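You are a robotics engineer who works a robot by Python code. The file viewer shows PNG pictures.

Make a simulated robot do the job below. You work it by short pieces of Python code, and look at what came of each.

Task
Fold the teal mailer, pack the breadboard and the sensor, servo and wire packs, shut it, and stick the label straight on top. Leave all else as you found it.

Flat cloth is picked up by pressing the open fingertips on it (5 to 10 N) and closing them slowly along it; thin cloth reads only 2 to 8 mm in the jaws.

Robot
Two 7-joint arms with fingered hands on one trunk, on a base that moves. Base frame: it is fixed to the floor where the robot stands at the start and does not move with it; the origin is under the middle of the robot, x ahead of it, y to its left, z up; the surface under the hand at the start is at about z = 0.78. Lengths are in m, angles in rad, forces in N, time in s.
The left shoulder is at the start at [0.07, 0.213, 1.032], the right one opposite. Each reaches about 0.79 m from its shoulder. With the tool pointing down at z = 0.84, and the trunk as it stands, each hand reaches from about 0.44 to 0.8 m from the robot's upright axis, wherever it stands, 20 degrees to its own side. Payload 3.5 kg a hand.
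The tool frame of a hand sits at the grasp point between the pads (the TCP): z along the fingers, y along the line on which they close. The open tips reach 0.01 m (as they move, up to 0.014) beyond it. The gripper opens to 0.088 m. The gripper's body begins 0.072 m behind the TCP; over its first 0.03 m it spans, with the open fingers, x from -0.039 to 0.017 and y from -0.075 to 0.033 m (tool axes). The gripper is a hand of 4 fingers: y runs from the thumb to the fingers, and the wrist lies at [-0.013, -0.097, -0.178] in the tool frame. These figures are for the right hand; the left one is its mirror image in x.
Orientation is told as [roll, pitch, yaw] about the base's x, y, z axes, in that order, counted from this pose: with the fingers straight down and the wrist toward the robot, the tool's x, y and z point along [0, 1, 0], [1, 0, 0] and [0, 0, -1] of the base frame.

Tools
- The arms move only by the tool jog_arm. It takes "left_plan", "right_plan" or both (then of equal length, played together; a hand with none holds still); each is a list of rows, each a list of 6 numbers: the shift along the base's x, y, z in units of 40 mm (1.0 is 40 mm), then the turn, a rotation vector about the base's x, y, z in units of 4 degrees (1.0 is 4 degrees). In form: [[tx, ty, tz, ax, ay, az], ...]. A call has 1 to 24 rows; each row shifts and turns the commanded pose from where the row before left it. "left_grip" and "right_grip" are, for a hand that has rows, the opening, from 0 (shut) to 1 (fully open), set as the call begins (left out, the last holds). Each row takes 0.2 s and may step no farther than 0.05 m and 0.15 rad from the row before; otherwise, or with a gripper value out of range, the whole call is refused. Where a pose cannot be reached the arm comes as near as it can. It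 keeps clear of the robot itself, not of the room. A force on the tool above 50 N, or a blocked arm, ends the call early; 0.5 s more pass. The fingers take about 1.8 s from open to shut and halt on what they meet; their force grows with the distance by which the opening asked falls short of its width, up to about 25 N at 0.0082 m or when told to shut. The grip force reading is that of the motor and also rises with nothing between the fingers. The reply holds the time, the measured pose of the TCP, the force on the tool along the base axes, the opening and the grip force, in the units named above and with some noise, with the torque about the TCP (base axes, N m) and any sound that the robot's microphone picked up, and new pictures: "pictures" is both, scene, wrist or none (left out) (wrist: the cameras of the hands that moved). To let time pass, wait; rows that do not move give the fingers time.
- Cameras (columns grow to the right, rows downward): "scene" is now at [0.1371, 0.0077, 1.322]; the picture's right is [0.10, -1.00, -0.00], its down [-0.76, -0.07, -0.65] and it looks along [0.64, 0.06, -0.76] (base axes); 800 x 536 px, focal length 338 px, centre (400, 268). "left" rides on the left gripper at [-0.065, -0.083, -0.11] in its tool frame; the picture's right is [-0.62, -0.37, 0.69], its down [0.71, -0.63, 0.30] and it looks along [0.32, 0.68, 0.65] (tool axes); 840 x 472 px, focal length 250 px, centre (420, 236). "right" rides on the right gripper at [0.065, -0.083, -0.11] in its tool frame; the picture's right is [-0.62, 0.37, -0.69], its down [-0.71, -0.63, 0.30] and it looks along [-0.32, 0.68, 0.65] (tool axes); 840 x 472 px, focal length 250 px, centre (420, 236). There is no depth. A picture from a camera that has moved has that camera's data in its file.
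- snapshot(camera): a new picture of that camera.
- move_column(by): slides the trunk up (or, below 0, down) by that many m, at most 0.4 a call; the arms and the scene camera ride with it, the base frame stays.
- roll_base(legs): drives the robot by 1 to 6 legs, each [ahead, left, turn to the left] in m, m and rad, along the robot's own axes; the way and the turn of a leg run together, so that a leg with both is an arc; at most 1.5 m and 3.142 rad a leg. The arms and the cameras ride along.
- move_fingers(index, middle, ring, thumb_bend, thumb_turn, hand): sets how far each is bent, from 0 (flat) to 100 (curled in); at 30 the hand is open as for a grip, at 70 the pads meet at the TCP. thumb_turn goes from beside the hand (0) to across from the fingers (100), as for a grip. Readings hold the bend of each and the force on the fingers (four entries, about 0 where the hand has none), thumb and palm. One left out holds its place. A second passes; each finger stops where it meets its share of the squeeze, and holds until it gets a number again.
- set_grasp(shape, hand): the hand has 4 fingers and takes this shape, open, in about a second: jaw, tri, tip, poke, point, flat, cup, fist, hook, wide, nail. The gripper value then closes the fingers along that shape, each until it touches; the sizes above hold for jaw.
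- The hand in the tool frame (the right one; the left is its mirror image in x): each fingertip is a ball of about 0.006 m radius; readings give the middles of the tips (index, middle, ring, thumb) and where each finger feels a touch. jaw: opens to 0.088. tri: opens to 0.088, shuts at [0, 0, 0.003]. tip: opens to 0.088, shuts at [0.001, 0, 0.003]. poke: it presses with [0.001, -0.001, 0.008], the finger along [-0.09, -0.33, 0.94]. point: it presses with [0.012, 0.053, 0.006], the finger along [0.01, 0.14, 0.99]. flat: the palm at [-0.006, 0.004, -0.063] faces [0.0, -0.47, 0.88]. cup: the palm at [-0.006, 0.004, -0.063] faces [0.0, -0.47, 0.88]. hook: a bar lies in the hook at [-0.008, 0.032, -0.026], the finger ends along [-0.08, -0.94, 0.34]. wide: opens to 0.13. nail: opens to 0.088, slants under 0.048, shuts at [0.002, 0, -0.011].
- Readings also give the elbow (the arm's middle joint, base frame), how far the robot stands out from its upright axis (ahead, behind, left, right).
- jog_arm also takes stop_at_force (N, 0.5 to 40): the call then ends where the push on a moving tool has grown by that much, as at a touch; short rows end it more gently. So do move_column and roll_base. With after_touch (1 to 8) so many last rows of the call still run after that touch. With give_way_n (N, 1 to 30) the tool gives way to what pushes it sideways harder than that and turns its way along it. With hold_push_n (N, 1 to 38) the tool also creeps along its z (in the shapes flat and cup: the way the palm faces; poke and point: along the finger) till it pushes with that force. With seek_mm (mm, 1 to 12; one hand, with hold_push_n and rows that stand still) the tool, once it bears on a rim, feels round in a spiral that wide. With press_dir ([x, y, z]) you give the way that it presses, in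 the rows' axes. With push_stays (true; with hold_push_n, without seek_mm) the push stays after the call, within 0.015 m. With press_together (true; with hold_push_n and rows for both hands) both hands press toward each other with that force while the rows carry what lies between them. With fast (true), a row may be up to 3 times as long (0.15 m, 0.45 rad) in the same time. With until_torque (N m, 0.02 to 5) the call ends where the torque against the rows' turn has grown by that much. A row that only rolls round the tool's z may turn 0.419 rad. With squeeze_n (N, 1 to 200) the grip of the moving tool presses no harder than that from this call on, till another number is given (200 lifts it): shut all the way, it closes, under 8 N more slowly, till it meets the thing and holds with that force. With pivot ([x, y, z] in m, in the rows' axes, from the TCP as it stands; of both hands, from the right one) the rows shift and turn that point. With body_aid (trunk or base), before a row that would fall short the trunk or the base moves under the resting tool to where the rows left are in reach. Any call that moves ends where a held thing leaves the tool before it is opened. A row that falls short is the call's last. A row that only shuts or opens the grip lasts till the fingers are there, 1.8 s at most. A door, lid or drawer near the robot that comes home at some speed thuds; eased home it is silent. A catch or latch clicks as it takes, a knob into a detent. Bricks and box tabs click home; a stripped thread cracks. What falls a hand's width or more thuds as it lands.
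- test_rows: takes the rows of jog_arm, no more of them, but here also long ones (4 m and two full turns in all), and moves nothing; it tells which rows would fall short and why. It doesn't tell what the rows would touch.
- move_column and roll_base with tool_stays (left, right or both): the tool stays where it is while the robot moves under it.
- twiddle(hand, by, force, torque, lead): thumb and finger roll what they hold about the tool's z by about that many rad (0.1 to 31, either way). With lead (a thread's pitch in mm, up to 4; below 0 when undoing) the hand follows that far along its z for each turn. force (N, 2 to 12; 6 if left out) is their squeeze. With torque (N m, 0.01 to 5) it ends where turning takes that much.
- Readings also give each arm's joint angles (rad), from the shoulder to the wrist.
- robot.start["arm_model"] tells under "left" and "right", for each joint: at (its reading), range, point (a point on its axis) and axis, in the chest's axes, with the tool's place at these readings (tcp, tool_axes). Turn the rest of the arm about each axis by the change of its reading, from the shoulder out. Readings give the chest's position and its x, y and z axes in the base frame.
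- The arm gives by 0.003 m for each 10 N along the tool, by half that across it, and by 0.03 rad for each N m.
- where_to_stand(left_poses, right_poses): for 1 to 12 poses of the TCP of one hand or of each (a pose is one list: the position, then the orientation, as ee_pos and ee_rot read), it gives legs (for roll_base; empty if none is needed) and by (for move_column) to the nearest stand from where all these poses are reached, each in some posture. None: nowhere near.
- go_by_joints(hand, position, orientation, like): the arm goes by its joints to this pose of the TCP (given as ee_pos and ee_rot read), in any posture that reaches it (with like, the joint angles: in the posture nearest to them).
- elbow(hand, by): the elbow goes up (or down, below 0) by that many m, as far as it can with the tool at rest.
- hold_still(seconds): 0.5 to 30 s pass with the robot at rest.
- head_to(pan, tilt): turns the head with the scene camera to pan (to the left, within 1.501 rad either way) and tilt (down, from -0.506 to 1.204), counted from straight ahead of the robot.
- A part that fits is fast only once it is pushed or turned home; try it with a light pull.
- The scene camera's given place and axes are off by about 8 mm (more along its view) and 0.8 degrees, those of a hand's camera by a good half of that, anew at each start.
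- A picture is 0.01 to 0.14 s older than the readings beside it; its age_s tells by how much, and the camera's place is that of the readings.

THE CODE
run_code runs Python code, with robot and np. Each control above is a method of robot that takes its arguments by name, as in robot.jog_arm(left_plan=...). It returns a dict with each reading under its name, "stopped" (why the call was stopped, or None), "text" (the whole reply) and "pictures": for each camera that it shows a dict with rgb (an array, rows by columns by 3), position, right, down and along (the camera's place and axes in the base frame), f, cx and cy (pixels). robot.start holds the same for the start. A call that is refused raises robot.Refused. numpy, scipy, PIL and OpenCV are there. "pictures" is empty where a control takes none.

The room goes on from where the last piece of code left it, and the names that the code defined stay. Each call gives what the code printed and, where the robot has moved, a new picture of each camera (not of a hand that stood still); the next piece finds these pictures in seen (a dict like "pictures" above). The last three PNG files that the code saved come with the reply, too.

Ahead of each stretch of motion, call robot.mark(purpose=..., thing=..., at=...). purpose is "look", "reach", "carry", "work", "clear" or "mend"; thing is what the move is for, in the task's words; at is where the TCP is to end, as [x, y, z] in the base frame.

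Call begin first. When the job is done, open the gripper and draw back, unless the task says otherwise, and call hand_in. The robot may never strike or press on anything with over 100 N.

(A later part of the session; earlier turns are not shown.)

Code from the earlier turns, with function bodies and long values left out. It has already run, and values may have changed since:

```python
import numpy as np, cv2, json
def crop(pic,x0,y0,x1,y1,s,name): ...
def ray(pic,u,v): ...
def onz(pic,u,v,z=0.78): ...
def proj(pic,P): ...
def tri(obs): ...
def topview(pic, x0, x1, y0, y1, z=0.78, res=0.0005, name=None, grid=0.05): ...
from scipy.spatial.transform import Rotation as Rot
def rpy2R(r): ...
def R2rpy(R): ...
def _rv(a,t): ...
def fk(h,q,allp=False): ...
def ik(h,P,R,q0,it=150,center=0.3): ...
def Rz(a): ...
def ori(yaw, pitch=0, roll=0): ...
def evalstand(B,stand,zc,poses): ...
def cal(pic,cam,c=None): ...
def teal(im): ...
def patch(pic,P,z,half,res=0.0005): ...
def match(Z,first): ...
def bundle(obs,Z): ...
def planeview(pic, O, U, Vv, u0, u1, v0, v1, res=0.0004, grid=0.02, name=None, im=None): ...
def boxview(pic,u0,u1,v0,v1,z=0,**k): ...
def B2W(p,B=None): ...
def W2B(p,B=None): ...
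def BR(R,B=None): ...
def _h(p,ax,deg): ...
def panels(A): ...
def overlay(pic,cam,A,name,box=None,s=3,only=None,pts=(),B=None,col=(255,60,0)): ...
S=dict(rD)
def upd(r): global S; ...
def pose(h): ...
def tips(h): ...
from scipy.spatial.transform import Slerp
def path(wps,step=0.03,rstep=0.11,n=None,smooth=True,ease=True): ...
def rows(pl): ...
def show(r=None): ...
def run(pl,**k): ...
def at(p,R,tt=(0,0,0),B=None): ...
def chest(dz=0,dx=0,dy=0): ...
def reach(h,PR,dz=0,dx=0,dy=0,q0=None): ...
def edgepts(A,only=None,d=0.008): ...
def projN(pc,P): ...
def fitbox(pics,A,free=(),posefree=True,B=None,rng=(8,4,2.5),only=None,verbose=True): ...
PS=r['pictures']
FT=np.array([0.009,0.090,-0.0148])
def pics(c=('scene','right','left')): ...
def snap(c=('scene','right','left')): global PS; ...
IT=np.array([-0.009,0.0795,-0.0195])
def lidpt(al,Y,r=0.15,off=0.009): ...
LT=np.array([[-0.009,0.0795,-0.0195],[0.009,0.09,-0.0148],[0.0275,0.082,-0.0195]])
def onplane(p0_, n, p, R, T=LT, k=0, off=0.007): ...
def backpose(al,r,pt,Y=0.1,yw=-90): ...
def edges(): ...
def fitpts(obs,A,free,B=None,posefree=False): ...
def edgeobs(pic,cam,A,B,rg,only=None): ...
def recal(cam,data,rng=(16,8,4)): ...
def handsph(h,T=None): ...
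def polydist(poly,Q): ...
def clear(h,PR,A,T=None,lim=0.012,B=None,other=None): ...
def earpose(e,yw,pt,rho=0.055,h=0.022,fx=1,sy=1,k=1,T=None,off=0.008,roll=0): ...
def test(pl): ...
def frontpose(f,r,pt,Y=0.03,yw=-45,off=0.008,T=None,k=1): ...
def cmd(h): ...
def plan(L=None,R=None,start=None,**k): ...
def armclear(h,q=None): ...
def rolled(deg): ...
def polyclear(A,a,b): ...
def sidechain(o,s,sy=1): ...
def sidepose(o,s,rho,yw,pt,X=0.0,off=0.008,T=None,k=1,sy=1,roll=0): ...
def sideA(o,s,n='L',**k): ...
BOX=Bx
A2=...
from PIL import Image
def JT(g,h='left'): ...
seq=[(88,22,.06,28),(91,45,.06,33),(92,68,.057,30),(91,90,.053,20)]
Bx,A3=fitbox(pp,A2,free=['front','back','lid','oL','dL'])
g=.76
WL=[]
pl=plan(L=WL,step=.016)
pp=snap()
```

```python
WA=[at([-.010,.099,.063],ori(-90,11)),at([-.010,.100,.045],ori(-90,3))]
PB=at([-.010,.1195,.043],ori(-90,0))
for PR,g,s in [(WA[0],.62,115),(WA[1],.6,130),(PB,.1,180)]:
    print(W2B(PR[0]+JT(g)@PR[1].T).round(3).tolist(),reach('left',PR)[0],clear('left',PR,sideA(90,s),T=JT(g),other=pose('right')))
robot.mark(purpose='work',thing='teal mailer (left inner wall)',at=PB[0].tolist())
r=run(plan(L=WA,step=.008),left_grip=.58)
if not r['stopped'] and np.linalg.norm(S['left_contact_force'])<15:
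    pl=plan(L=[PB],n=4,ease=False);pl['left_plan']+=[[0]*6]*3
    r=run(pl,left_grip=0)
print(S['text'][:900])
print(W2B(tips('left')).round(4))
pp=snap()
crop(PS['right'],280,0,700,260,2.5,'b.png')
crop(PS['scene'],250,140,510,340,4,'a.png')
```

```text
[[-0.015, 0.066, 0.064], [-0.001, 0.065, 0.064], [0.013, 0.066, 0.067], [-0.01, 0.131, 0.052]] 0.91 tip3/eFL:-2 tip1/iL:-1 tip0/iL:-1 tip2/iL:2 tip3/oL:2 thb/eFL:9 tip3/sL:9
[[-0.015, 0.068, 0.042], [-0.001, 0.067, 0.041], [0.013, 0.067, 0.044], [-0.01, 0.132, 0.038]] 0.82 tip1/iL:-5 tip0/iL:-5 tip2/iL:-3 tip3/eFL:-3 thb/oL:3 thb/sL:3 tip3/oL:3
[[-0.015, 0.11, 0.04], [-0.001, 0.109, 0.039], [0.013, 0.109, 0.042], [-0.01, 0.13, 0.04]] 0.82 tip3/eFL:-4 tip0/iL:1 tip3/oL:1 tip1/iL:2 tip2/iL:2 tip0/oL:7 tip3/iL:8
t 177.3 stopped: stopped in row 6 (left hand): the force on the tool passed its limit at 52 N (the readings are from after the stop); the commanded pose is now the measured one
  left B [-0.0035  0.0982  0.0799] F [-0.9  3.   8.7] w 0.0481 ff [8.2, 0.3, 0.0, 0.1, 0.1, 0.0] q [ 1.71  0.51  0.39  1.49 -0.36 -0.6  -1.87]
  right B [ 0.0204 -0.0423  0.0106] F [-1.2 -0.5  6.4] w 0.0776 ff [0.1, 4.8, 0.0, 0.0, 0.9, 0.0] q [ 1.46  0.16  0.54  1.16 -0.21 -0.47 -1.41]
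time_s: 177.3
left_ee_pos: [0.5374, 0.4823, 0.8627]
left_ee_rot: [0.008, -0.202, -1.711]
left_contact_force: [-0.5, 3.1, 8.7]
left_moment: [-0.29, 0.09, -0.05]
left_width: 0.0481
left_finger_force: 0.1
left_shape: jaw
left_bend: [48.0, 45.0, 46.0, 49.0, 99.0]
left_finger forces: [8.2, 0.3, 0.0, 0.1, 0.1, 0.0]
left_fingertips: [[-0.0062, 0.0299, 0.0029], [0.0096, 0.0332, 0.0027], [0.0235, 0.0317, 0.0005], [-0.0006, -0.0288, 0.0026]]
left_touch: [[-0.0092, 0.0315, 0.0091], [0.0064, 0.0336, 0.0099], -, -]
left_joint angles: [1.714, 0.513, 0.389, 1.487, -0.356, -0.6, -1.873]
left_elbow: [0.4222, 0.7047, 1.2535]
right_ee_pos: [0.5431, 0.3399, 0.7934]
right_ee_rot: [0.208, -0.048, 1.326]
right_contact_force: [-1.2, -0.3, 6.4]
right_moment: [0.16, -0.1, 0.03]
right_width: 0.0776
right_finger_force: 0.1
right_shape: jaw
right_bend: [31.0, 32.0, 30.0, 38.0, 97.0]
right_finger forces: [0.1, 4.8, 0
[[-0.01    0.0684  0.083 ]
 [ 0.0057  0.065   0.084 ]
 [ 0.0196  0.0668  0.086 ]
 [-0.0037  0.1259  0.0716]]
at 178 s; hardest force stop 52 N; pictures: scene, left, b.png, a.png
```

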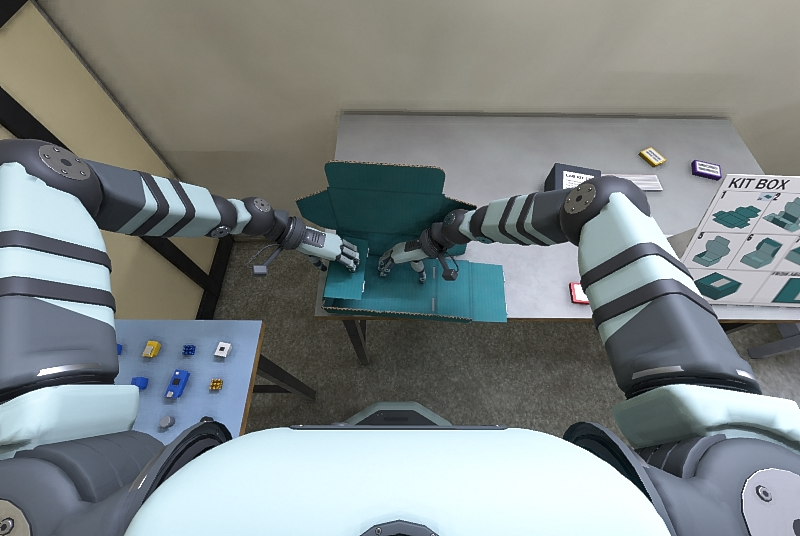

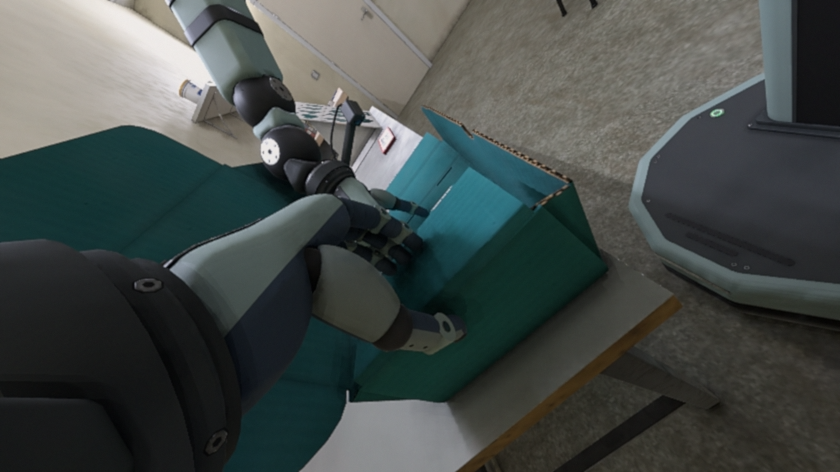

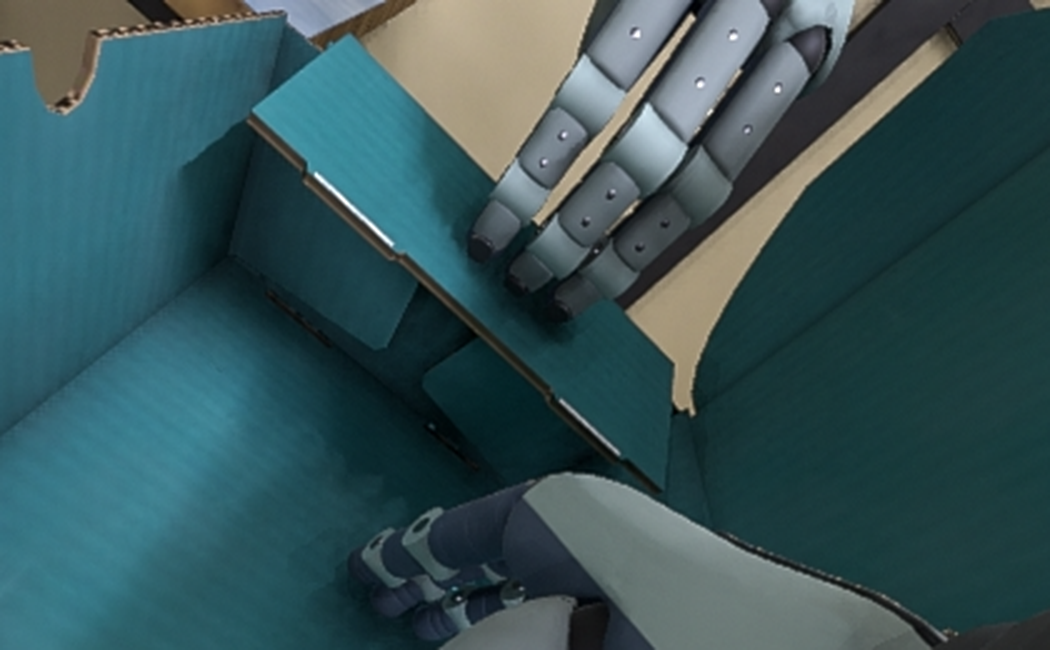

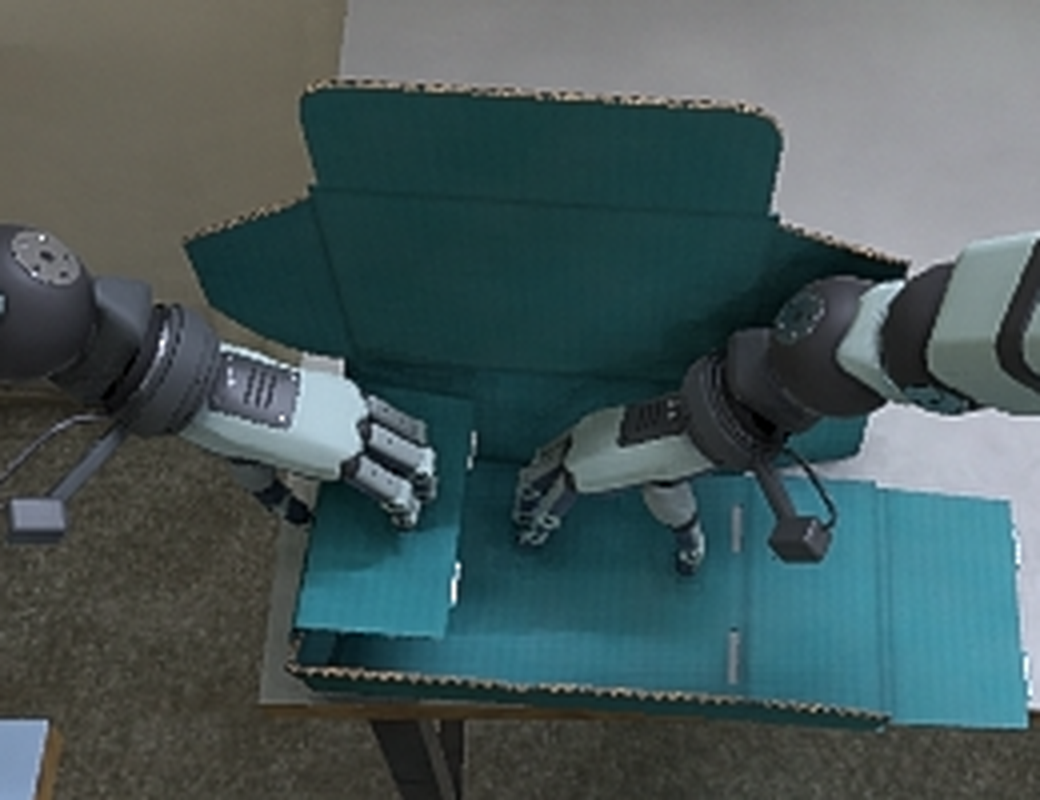

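```python
def grid(pic,x0,y0,x1,y1,s,name,gamma=1.0,step=20):
    a=pic['rgb'][y0:y1,x0:x1].astype(float)/255
    im=cv2.resize((np.clip(a,0,1)**gamma*255).astype(np.uint8),None,fx=s,fy=s,interpolation=cv2.INTER_CUBIC)
    for x in range((x0//step+1)*step,x1,step):
        cv2.line(im,(int((x-x0)*s),0),(int((x-x0)*s),8),(255,255,0),1);cv2.putText(im,str(x),(int((x-x0)*s)-12,20),0,0.38,(255,255,0),1)
    for y in range((y0//step+1)*step,y1,step):
        cv2.line(im,(0,int((y-y0)*s)),(8,int((y-y0)*s)),(255,255,0),1);cv2.putText(im,str(y),(10,int((y-y0)*s)+4),0,0.38,(255,255,0),1)
    Image.fromarray(im).save(name)
grid(PS['right'],350,0,600,220,5,'b.png',0.6)
grid(PS['left'],400,90,640,310,5,'c.png',0.55)
grid(PS['scene'],300,220,400,325,10,'a.png',0.6,10)
```

```text
at 178 s; pictures: b.png, c.png, a.png
```

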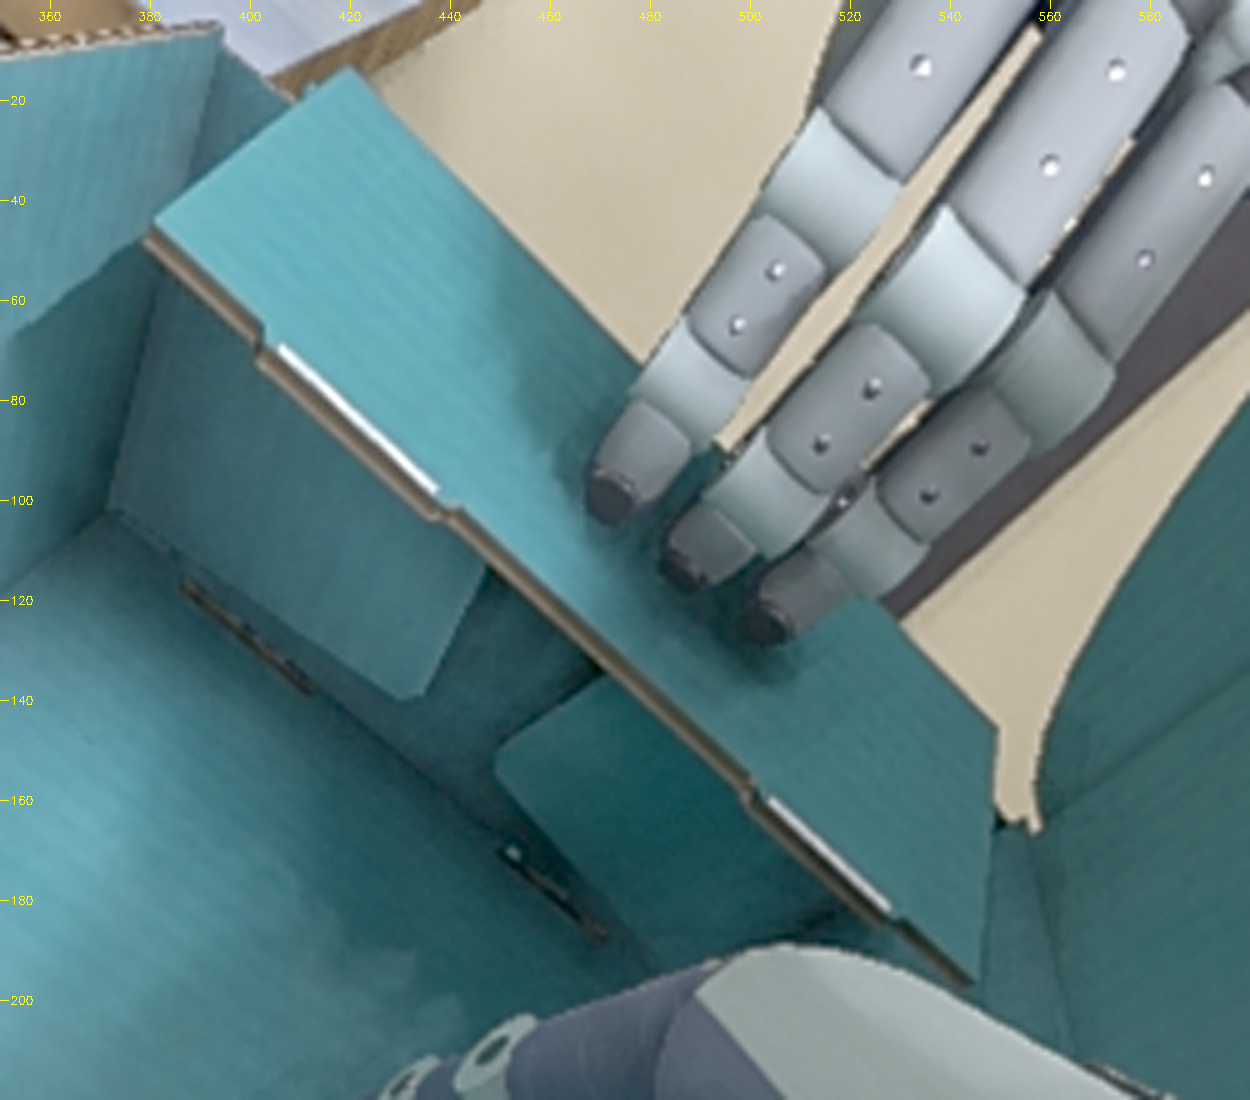

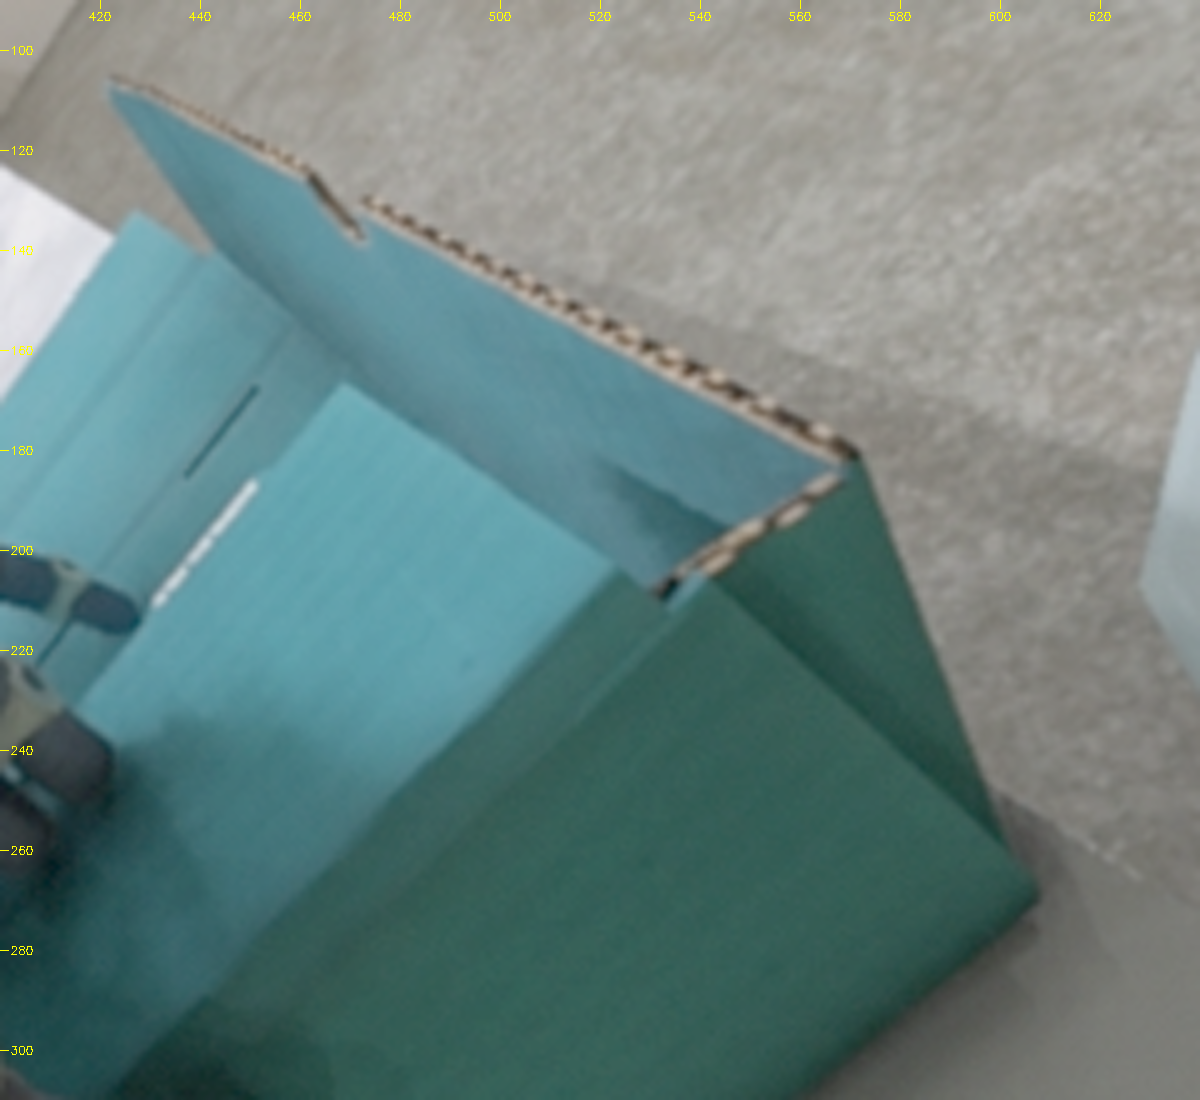

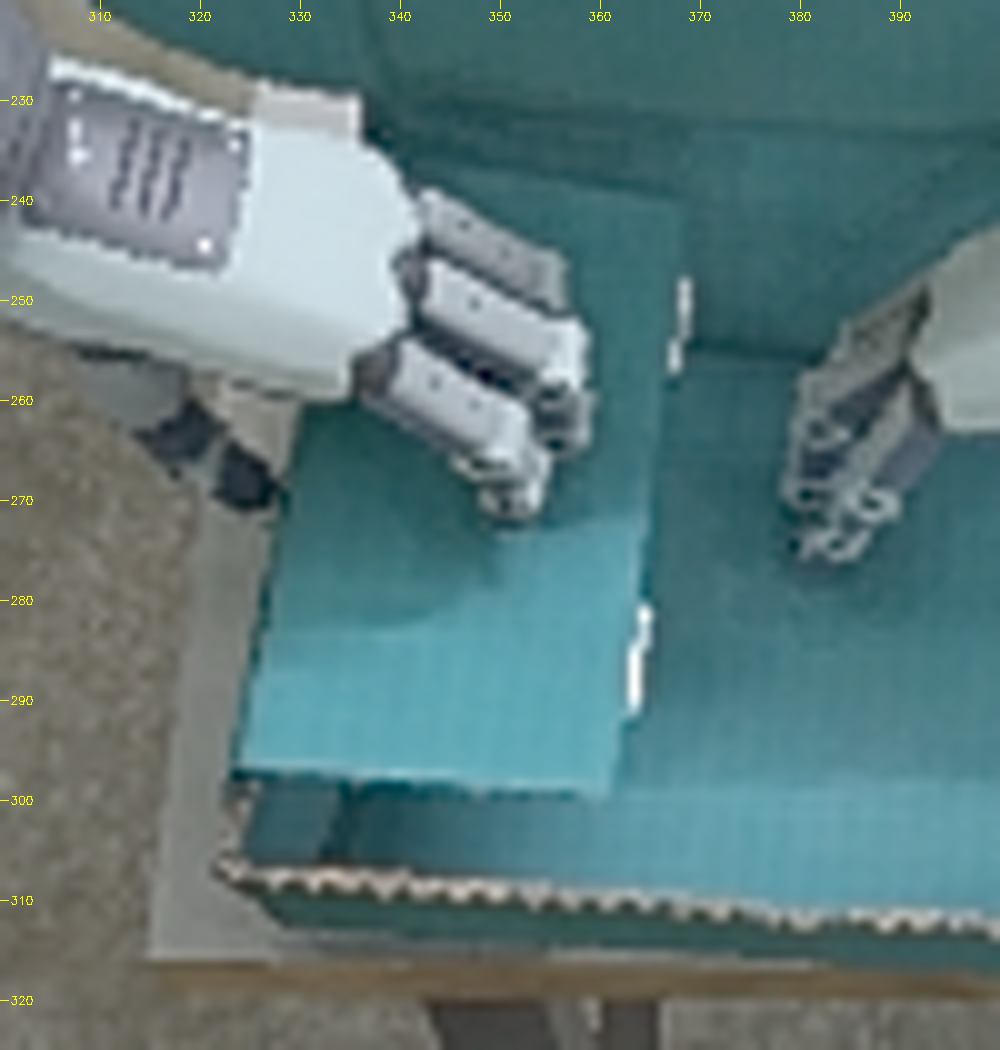

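```python
pr,pl_,ps=cal(PS['right'],'right'),cal(PS['left'],'left'),cal(PS['scene'],'scene')
def tri2(*ob):
    A_=np.zeros((3,3));b=np.zeros(3);rs=[]
    for pc,u in ob:
        d=pc['along']+pc['right']*(u[0]-pc['cx'])/pc['f']+pc['down']*(u[1]-pc['cy'])/pc['f'];d/=np.linalg.norm(d);M=np.eye(3)-np.outer(d,d);A_+=M;b+=M@pc['position'];rs.append((M,pc['position']))
    P=np.linalg.solve(A_,b);return P,max(np.linalg.norm(M@(P-o)) for M,o in rs)
for n,ob in [('inner tip front',[(pr,(380.4,44)),(pl_,(468.6,166.4)),(ps,(361,299.5))]),('H2 front',[(pr,(420.4,13.4)),(pl_,(523.4,203)),(ps,(324,296.7))]),
  ('front top',[(pr,(394,6)),(pl_,(569,183)),(ps,(323,306.5))]),('inner tip back',[(pr,(545,194)),(ps,(368.5,240.5))]),('base corner',[(pr,(372,102.5)),(pl_,(608,268.6))])]:
    P,e=tri2(*ob);print(n,W2B(P).round(4),round(e,4))
obs=[('right','iL',(-.073,.2845),(379,48.6)),('right','iL',(.073,.2845),(544,197)),('right','eFL',(-.082,.195),(434,139)),('right','eBL',(.082,.195),(449,152)),('right','front',(-.157,.12),(394,6)),('left','front',(-.157,.12),(569,183)),('left','oL',(-.08,.202),(539,206)),('right','base',(-.079,.12),(372,102.5))]
B4,A4=fitpts(obs,sideA(92,95),['front','back','eFL','eBL','oL','iL'],posefree=False)
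overlay(PS['right'],'right',A4,'b.png',box=(350,0,600,220),s=5,only=['oL','iL','sL','base','eFL','eBL','front','back'])
overlay(PS['left'],'left',A4,'c.png',box=(300,90,640,430),s=3.5,only=['oL','iL','sL','base','eFL','eBL','front','back'])
for n in ['eFL','eBL','oL','sL','iL']: print(n,panels(A4)[0][n].round(4).tolist())
```

```text
inner tip front [-0.0724  0.0381  0.0741] 0.001
H2 front [-0.0758  0.1143  0.0837] 0.0007
front top [-0.0948  0.1154  0.0741] 0.0012
inner tip back [0.0724 0.0402 0.075 ] 0.0003
base corner [-0.0784  0.1202 -0.0012] 0.0002
{'front': 78.7, 'back': 75.0, 'eFL': 97.7, 'eBL': 104.2, 'oL': 93.5, 'iL': 47.2} [] [ 0.5 -1.5 -1.4  1.7  1.6  1.6 -0.  -0.   4.6 -1.2  2.5 -0.   2.3 -2.7 -0.2 -1.5]
eFL [[-0.0796, 0.12, 0.0029], [-0.0067, 0.1099, 0.0175], [-0.0179, 0.1099, 0.0734], [-0.0445, 0.1133, 0.0803], [-0.0937, 0.12, 0.0735]]
eBL [[0.0798, 0.12, 0.0029], [0.0095, 0.1016, 0.0217], [0.0242, 0.1016, 0.0767], [0.0507, 0.1077, 0.0821], [0.0983, 0.12, 0.0725]]
oL [[-0.08, 0.123, 0.0], [-0.08, 0.1181, 0.0788], [0.08, 0.1181, 0.0788], [0.08, 0.123, 0.0]]
sL [[-0.076, 0.1181, 0.0788], [-0.076, 0.1131, 0.0829], [0.076, 0.1131, 0.0829], [0.076, 0.1181, 0.0788]]
iL [[-0.076, 0.1131, 0.0829], [-0.073, 0.0378, 0.0721], [-0.056, 0.0378, 0.0721], [-0.055, 0.0344, 0.0716], [-0.029, 0.0344, 0.0716], [-0.028, 0.0378, 0.0721], [0.028, 0.0378, 0.0721], [0.029, 0.0344, 0.0716], [0.055, 0.0344, 0.0716], [0.056, 0.0378, 0.0721], [0.073, 0.0378, 0.0721], [0.076, 0.1131, 0.0829]]
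at 178 s; pictures: b.png, c.png
```

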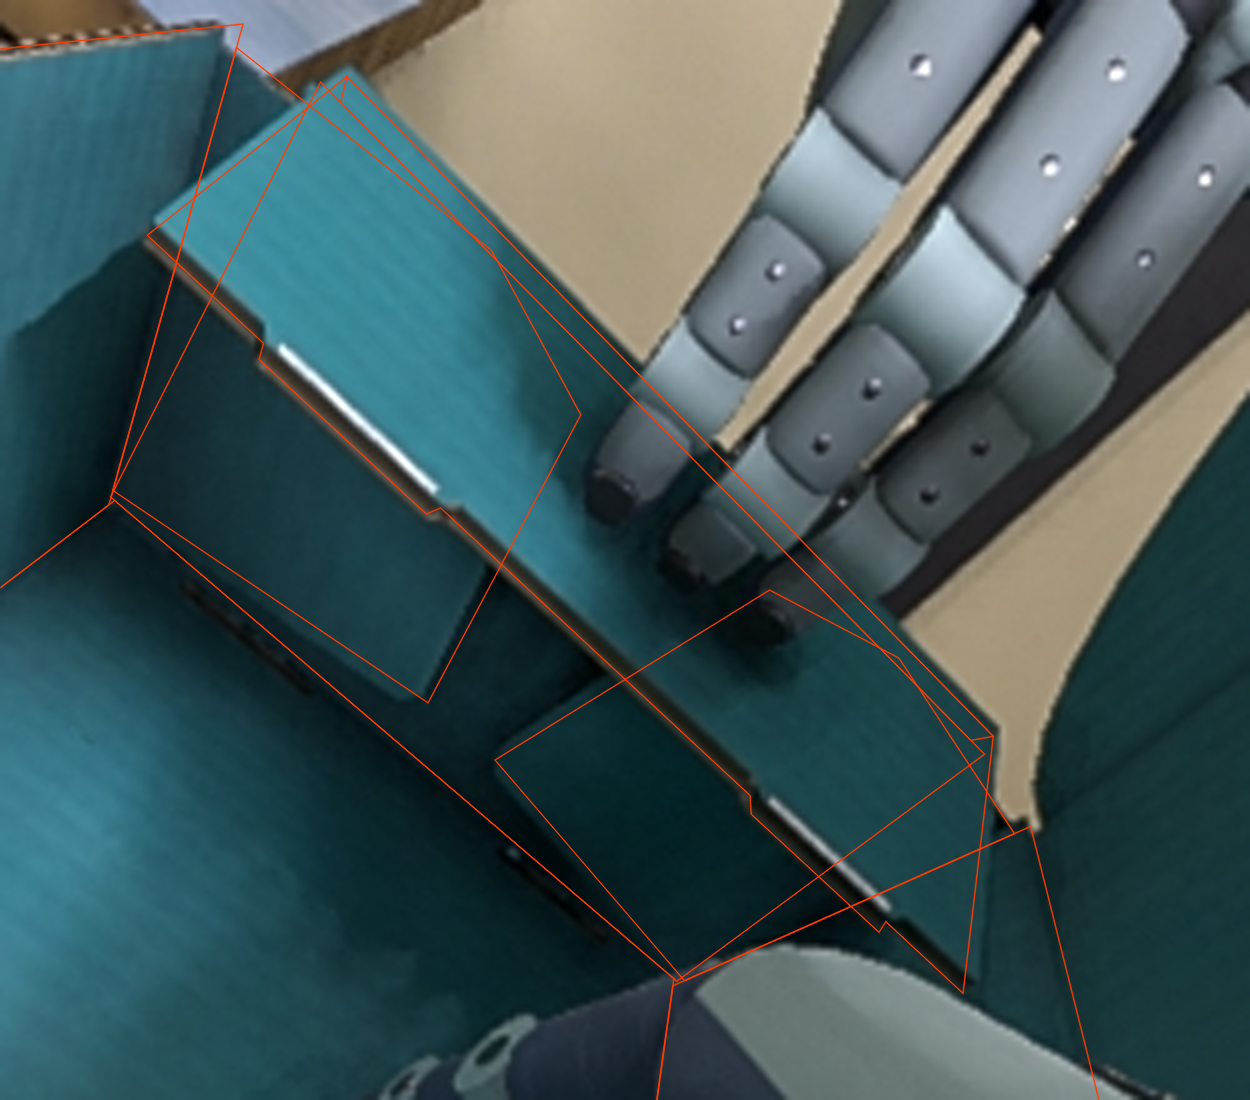

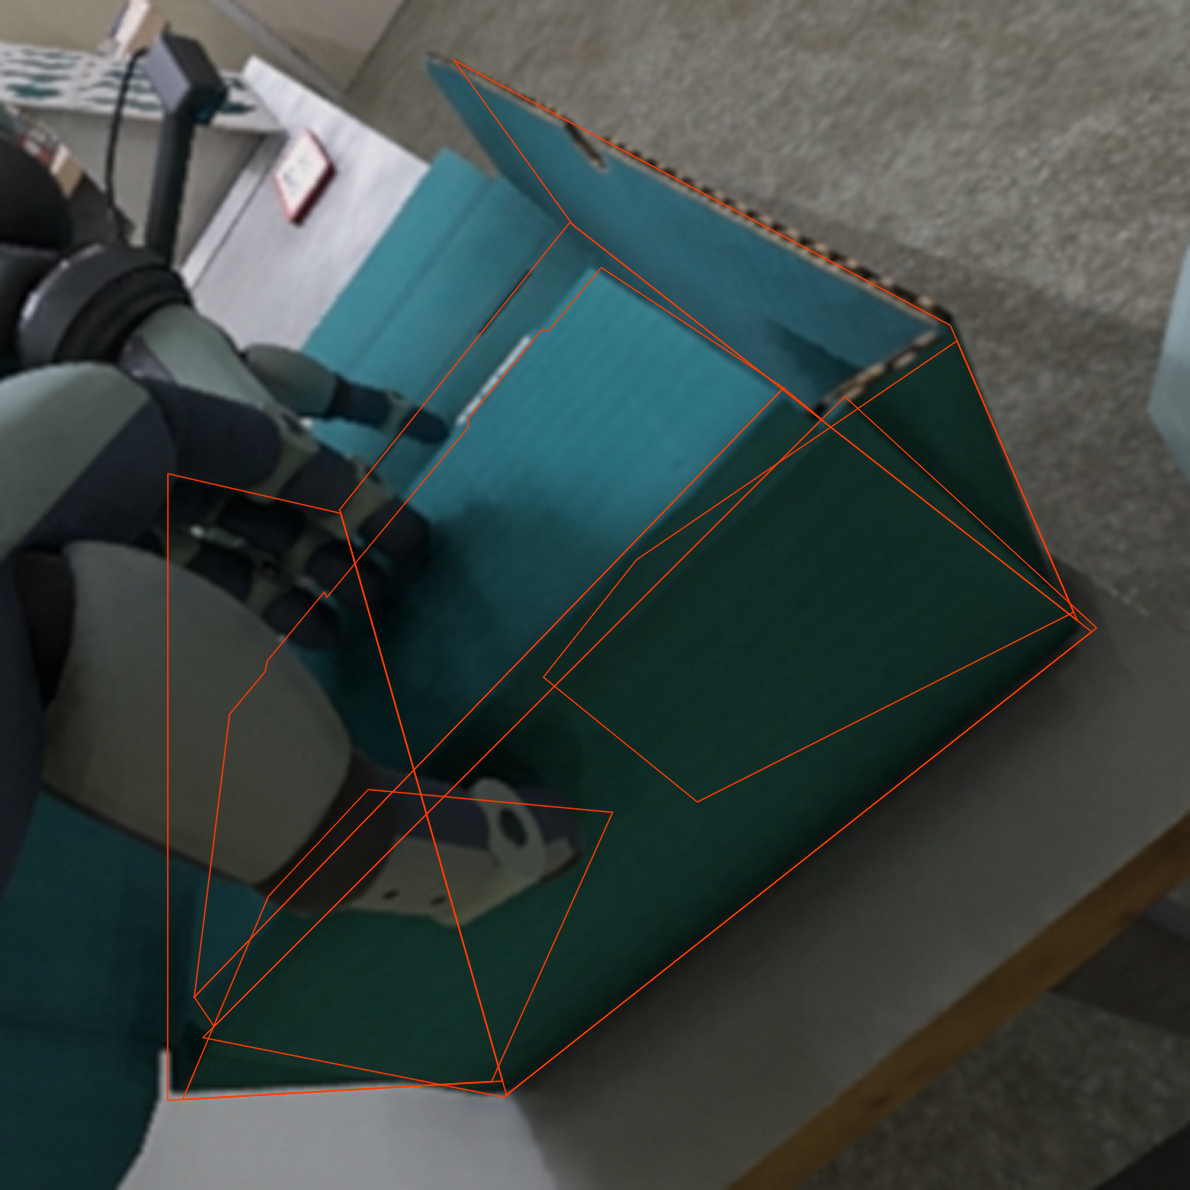

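```python
A4.update(lid=19,dL=14)
for k in ['left','right']: print(k,np.round(np.degrees(R2rpy(Rz(-BOX['th'])@pose(k)[1])),1) if 'R2rpy' in globals() else '')
P,R=pose('right')
def slerp(Ra,Rb,t): return Slerp([0,1],Rot.from_matrix([Ra,Rb]))(t).as_matrix()
Zp=.052;Xw=-.079-Zp/np.tan(np.radians(78.7))-.001
Rf=BR(ori(0,6))
WR=[(B2W([.008,-.047,.045]),slerp(R,Rf,.12)),(B2W([-.03,-.05,.098]),slerp(R,Rf,.5)),(B2W([-.082,-.05,.102]),slerp(R,Rf,.93)),(B2W([Xw-.002,-.05,.075]),Rf),(B2W([Xw,-.05,Zp+.003]),Rf)]
pa=path([cmd('right')]+WR,step=.025)
q=None
for i,PR in enumerate(pa):
    g=max(.5,1-.11*i);m,q=reach('right',PR,q0=q)
    print(i,W2B(PR[0]).round(3),m,clear('right',PR,A4,T=JT(g,'right'),other=pose('left')))
pl=plan(R=WR,step=.025);test(pl)
A5={**A4,'back':87,'front':88,'eFL':90,'eBL':90}
for rl in [0,-10,-20,10,20]:
    PR=at([-.015,.1,.06],ori(-90,8,rl));print(rl,W2B(PR[0]+PR[1]@[0.013,-.097,-.178]).round(3),reach('left',PR)[0],clear('left',PR,{**A5,'oL':90,'sL':55,'iL':55},T=JT(.6),lim=.02),'|',clear('left',PR,{**A5,'oL':0,'sL':0,'iL':0,'eFL':0,'eBL':0},T=JT(.6),lim=.03))
```

```text
left [  0.5 -11.6 -90.7]
right [11.9 -2.8 83.3]
0 [ 0.02  -0.042  0.009] 0.55 cuff/dR:-7 tip3/base:-2 tip1/base:0 tip2/base:0 tip0/base:4 cuff/lid:7
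1 [ 0.017 -0.044  0.02 ] 0.58 cuff/dR:2 tip3/base:9 tip1/base:10 tip2/base:10
2 [ 0.01  -0.047  0.042] 0.63 
3 [ 0.002 -0.048  0.056] 0.67 
4 [-0.005 -0.048  0.07 ] 0.70 
5 [-0.012 -0.049  0.082] 0.70 
6 [-0.019 -0.049  0.091] 0.61 
7 [-0.026 -0.05   0.097] 0.54 
8 [-0.034 -0.05   0.099] 0.48 
9 [-0.043 -0.05   0.1  ] 0.43 
10 [-0.051 -0.05   0.101] 0.41 
11 [-0.06  -0.05   0.101] 0.40 
12 [-0.069 -0.05   0.102] 0.33 
13 [-0.078 -0.05   0.102] 0.14 
14 [-0.088 -0.05   0.093] 0.00 
15 [-0.092 -0.05   0.066] 0.00 
16 [-0.09  -0.05   0.055] 0.00 
16 rows: ok
0 [-0.002  0.221  0.223] 0.88 tip2/iL:-3 tip0/iL:-3 tip1/iL:-3 cuff/dL:0 tip3/oL:3 tip3/eFL:6 tip3/sL:9 | cuff/dL:0 palm/dL:24
-10 [0.026 0.221 0.218] 0.85 cuff/dL:-19 tip2/iL:-5 tip1/iL:-4 tip0/iL:-2 tip3/oL:3 tip3/eFL:6 tip3/sL:9 | cuff/dL:-19 palm/dL:10 palm/lid:29
-20 [0.053 0.221 0.209] 0.81 cuff/dL:-27 tip1/iL:-6 tip2/iL:-4 tip0/iL:-3 palm/dL:-2 tip3/oL:3 tip3/eFL:6 | cuff/dL:-27 palm/dL:-2 palm/lid:19 cam/dL:19 cuff/lid:29
10 [-0.03   0.221  0.223] 0.89 tip2/iL:-5 tip0/iL:-4 tip1/iL:-2 tip3/oL:3 tip3/eFL:6 tip3/sL:9 thb/oL:10 | cuff/dL:22
20 [-0.058  0.221  0.217] 0.78 tip0/iL:-5 tip1/iL:-4 tip2/iL:-1 tip3/oL:3 tip3/eFL:6 tip3/sL:10 thb/oL:10 |
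at 180 s; pictures: scene
```

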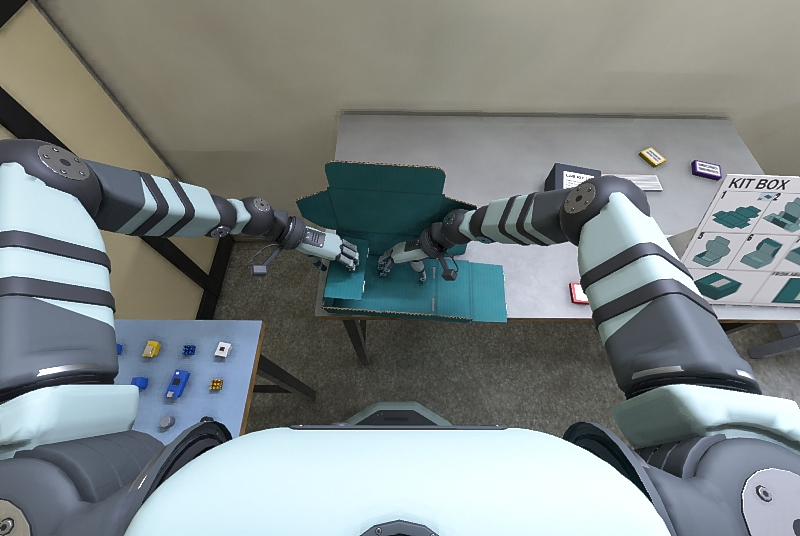

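```python
for Y in [-.05,-.08]:
  for yw in [0,12,25]:
    for pt in [0,-8,-16]:
      for rl in [0,-15,15]:
        PR=at([Xw,Y,Zp+.003],ori(yw,pt,rl));m,q=reach('right',PR)
        if rl==0 or pt==-8: print(Y,yw,pt,rl,m,np.round(q,2),clear('right',PR,A4,T=JT(.03,'right'),other=pose('left')))
print([j['range'] for j in robot.start['arm_model']['right']['joints']] if 'joints' in robot.start['arm_model']['right'] else robot.start['arm_model']['right'])
```

```text
-0.05 0 0 0 0.12 [ 1.61 -0.28  0.78  1.94  1.27  0.72  0.85] tip0/front:0 tip1/front:1 tip2/front:1 tip3/front:2
-0.05 0 -8 0 0.26 [ 1.63 -0.14  0.85  1.93  1.14  0.62  0.59] tip0/front:-1 tip1/front:0 tip2/front:1 tip3/front:2 thb/front:11
-0.05 0 -8 -15 0.02 [ 1.65 -0.38  0.8   1.74  1.27  0.33  0.6 ] tip0/front:-1 tip1/front:0 tip2/front:2 tip3/front:2 thb/front:10
-0.05 0 -8 15 0.47 [1.44 0.27 1.   2.05 0.88 0.92 0.17] tip1/front:-1 tip0/front:0 tip2/front:0 tip3/front:2 thb/front:10
-0.05 0 -16 0 0.36 [ 1.63 -0.04  0.91  1.88  1.05  0.48  0.4 ] tip0/front:-1 tip1/front:-1 tip2/front:0 tip3/front:2 thb/front:9
-0.05 12 0 0 0.30 [ 1.57 -0.1   0.84  2.    1.16  0.89  0.46] tip0/front:-1 tip1/front:2 tip3/front:2 tip2/front:6
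-0.05 12 -8 0 0.39 [ 1.59 -0.01  0.9   1.97  1.05  0.72  0.24] tip0/front:-2 tip1/front:2 tip3/front:2 tip2/front:5 thb/front:11
-0.05 12 -8 -15 0.08 [ 1.64 -0.32  0.82  1.82  1.25  0.48  0.43] tip0/front:-2 tip1/front:2 tip3/front:2 tip2/front:7 thb/front:11
-0.05 12 -8 15 0.46 [ 1.55  0.29  0.84  2.06  0.52  0.81 -0.2 ] tip0/front:-2 tip1/front:1 tip3/front:2 tip2/front:4 thb/front:9
-0.05 12 -16 0 0.45 [1.59 0.05 0.94 1.9  1.   0.53 0.1 ] tip0/front:-3 tip1/front:1 tip3/front:1 tip2/front:5 thb/front:9
-0.05 25 0 0 0.46 [ 1.48  0.18  0.94  2.05  0.86  1.   -0.24] tip0/front:-3 tip3/front:2 tip1/front:4 tip2/front:10 thb/front:11
-0.05 25 -8 0 0.50 [ 1.6   0.1   0.88  2.    0.83  0.75 -0.16] tip0/front:-3 tip3/front:2 tip1/front:3 thb/front:10 tip2/front:10
-0.05 25 -8 -15 0.18 [ 1.61 -0.22  0.85  1.89  1.2   0.64  0.17] tip0/front:-3 tip3/front:2 tip1/front:4 tip2/front:11 thb/front:12
-0.05 25 -8 15 0.48 [ 1.62  0.3   0.72  2.03  0.28  0.65 -0.51] tip0/front:-3 tip3/front:1 tip1/front:2 thb/front:6 tip2/front:8
-0.05 25 -16 0 0.50 [ 1.61  0.1   0.92  1.92  0.86  0.53 -0.2 ] tip0/front:-4 tip3/front:1 tip1/front:2 thb/front:8 tip2/front:9
-0.08 0 0 0 0.17 [ 1.63 -0.23  0.72  2.03  1.24  0.78  0.87] tip0/front:0 tip1/front:1 tip2/front:1 tip3/front:2
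-0.08 0 -8 0 0.33 [ 1.65 -0.07  0.8   2.01  1.1   0.67  0.59] tip0/front:-1 tip1/front:0 tip2/front:1 tip3/front:2 thb/front:11
-0.08 0 -8 -15 0.08 [ 1.67 -0.32  0.77  1.85  1.25  0.38  0.64] tip0/front:-1 tip1/front:0 tip2/front:2 tip3/front:2 thb/front:10
-0.08 0 -8 15 0.40 [1.47 0.38 0.94 2.11 0.76 0.94 0.05] tip1/front:-1 tip0/front:0 tip2/front:0 tip3/front:2 thb/front:10
-0.08 0 -16 0 0.44 [1.65 0.04 0.86 1.97 1.01 0.52 0.38] tip0/front:-1 tip1/front:-1 tip2/front:0 tip3/front:2 thb/front:9
-0.08 12 0 0 0.35 [ 1.59 -0.03  0.78  2.08  1.11  0.95  0.43] tip0/front:-1 tip1/front:2 tip3/front:2 tip2/front:6
-0.08 12 -8 0 0.47 [1.61 0.07 0.85 2.04 0.99 0.77 0.2 ] tip0/front:-2 tip1/front:2 tip3/front:2 tip2/front:5 thb/front:11
-0.08 12 -8 -15 0.14 [ 1.66 -0.26  0.78  1.91  1.22  0.53  0.46] tip0/front:-2 tip1/front:2 tip3/front:2 tip2/front:7 thb/front:11
-0.08 12 -8 15 0.40 [ 1.57  0.4   0.77  2.11  0.41  0.82 -0.32] tip0/front:-2 tip1/front:1 tip3/front:2 tip2/front:4 thb/front:9
-0.08 12 -16 0 0.50 [1.66 0.1  0.85 1.99 0.9  0.55 0.09] tip0/front:-3 tip1/front:1 tip3/front:1 tip2/front:5 thb/front:9
-0.08 25 0 0 0.39 [ 1.51  0.28  0.86  2.12  0.71  1.03 -0.37] tip0/front:-3 tip3/front:2 tip1/front:4 tip2/front:10 thb/front:11
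-0.08 25 -8 0 0.44 [ 1.64  0.17  0.79  2.07  0.73  0.77 -0.22] tip0/front:-3 tip3/front:2 tip1/front:3 thb/front:10 tip2/front:10
-0.08 25 -8 -15 0.24 [ 1.64 -0.16  0.8   1.98  1.17  0.69  0.18] tip0/front:-3 tip3/front:2 tip1/front:4 tip2/front:11 thb/front:12
-0.08 25 -8 15 0.43 [ 1.64  0.39  0.65  2.08  0.19  0.64 -0.62] tip0/front:-3 tip3/front:1 tip1/front:2 thb/front:6 tip2/front:8
-0.08 25 -16 0 0.50 [ 1.72  0.1   0.75  2.    0.7   0.53 -0.19] tip0/front:-4 tip3/front:1 tip1/front:2 thb/front:8 tip2/front:9
{'at': [2.94821, 0.29112, 0.02059, 2.2499, 0.20857, -0.03194, -0.21258], 'range': [[-1.15192, 2.96706], [-0.40143, 2.56563], [-2.56563, 2.56563], [0.03491, 2.51327], [-1.46608, 1.46608], [-2.00713, 2.00713], [-3.00197, 3.00197]], 'point': [[0.0674, -0.1451, 0.0004], [0.0674, -0.2126, 0.0004], [0.0835, -0.238, 0.0837], [0.1495, -0.2967, 0.2726], [0.3156, -0.2595, 0.1278], [0.3611, -0.26, 0.0717], [0.3944, -0.26, 0.0279]], 'axis': [[0.0, -1.0, 0.0003], [0.9818, -0.0001, -0.1897], [0.1817, -0.2868, 0.9406], [0.0342, 0.9578, 0.2855], [-0.7586, 0.2108, -0.6165], [-0.1682, -0.9775, -0.1273], [0.6049, -0.0004, -0.7963]], 'slides': [False, False, False, False, False, False, False], 'tcp': [0.4587, -0.2474, -0.1058], 'tool_axes': [[0.0002, 1.0, -0.0004], [1.0, -0.0002, 0.0039], [0.0039, -0.0004, -1.0]]}
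at 180 s; pictures: none, as the robot has not moved
```

```python
P,R=pose('right');Rf=BR(ori(2,-6,12));Yp=-.06
WR=[(B2W([.008,-.047,.045]),slerp(R,Rf,.12)),(B2W([-.03,-.055,.098]),slerp(R,Rf,.5)),(B2W([-.082,Yp,.102]),slerp(R,Rf,.93)),(B2W([Xw-.002,Yp,.075]),Rf),(B2W([Xw,Yp,Zp+.003]),Rf)]
pa=path([cmd('right')]+WR,step=.027,rstep=.125);q=None
for i,PR in enumerate(pa):
    g=1 if i<4 else max(.4,1-.11*(i-3));m,q=reach('right',PR,q0=q)
    print(i,W2B(PR[0]).round(3),m,clear('right',PR,A4,T=JT(g,'right'),other=pose('left')))
pl={'right_plan':rows(pa)}
if test(pl):
    robot.mark(purpose='mend',thing='teal mailer (front wall, to hold it upright)',at=WR[-1][0].tolist())
    r=run({'right_plan':pl['right_plan'][:3]})
    r=run({'right_plan':pl['right_plan'][3:]},right_grip=.4)
    if not r['stopped']: r=run({'right_plan':[[0]*6]},right_grip=0)
pp=snap()
print(S['right_touch'],W2B(tips('right')).round(4))
grid(PS['scene'],250,140,510,340,4,'a.png',0.7)
```

```text
0 [ 0.02  -0.042  0.009] 0.55 cuff/dR:-7 tip3/base:-2 tip1/base:0 tip2/base:0 tip0/base:4 cuff/lid:7
1 [ 0.017 -0.044  0.021] 0.58 cuff/dR:1 tip3/base:11
2 [ 0.008 -0.047  0.044] 0.64 
3 [ 0.    -0.049  0.061] 0.68 
4 [-0.008 -0.051  0.076] 0.72 
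5 [-0.017 -0.053  0.089] 0.71 
6 [-0.025 -0.054  0.096] 0.62 
7 [-0.035 -0.056  0.099] 0.54 
8 [-0.045 -0.057  0.1  ] 0.48 
9 [-0.056 -0.058  0.101] 0.42 
10 [-0.066 -0.059  0.102] 0.38 
11 [-0.077 -0.06   0.102] 0.35 
12 [-0.087 -0.06   0.095] 0.35 
13 [-0.092 -0.06   0.067] 0.42 
14 [-0.09  -0.06   0.055] 0.45 
14 rows: ok
t 183.6 stopped: None
  left B [-0.0041  0.0972  0.081 ] F [0.2 2.1 9.1] w 0.052 ff [0.0, 9.2, 0.0, 0.0, 0.1, 0.1] q [ 1.72  0.51  0.38  1.5  -0.35 -0.58 -1.88]
  right B [-0.0013 -0.0502  0.0613] F [-0.3  0.7 -0.5] w 0.0802 ff [0.0, 0.0, 0.1, 0.0, 0.1, 0.0] q [ 1.67  0.28  0.56  1.59 -0.11 -0.12 -1.23]
t 187.1 stopped: None
  left B [-0.0043  0.0974  0.0806] F [-0.7  1.8  8.8] w 0.0521 ff [0.0, 8.3, 0.0, 0.1, 0.0, 0.0] q [ 1.72  0.51  0.38  1.5  -0.35 -0.58 -1.88]
  right B [-0.0926 -0.0591  0.0543] F [-0.2 -0.   0.1] w 0.0356 ff [0.0, 0.0, 0.0, 0.0, 0.0, 0.1] q [1.63 0.06 0.76 2.09 0.82 0.88 0.41]
t 189.6 stopped: None left_mean force: [0.0, 1.46, 8.32] right_mean force: [0.52, 0.19, 0.16]
  left B [-0.0043  0.0973  0.0791] F [-0.   0.1  8.3] w 0.0523 ff [0.1, 7.4, 0.1, 0.0, 0.1, 0.1] q [ 1.72  0.51  0.38  1.5  -0.35 -0.58 -1.88]
  right B [-0.0925 -0.0588  0.0538] F [-0.7  1.2 -0.5] w 0.0034 ff [12.1, 6.0, 2.9, 0.1, 21.8, 0.0] q [1.63 0.05 0.76 2.09 0.82 0.89 0.41]
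[[0.0029, 0.0033, 0.0047], [-0.0111, 0.0055, 0.0065], [-0.0226, 0.0048, 0.0009], [0.0005, 0.0, -0.0006]] [[-0.0866 -0.0551  0.0513]
 [-0.0845 -0.0658  0.0483]
 [-0.0844 -0.0812  0.0488]
 [-0.0957 -0.0598  0.0524]]
at 190 s; pictures: scene, right, a.png
```

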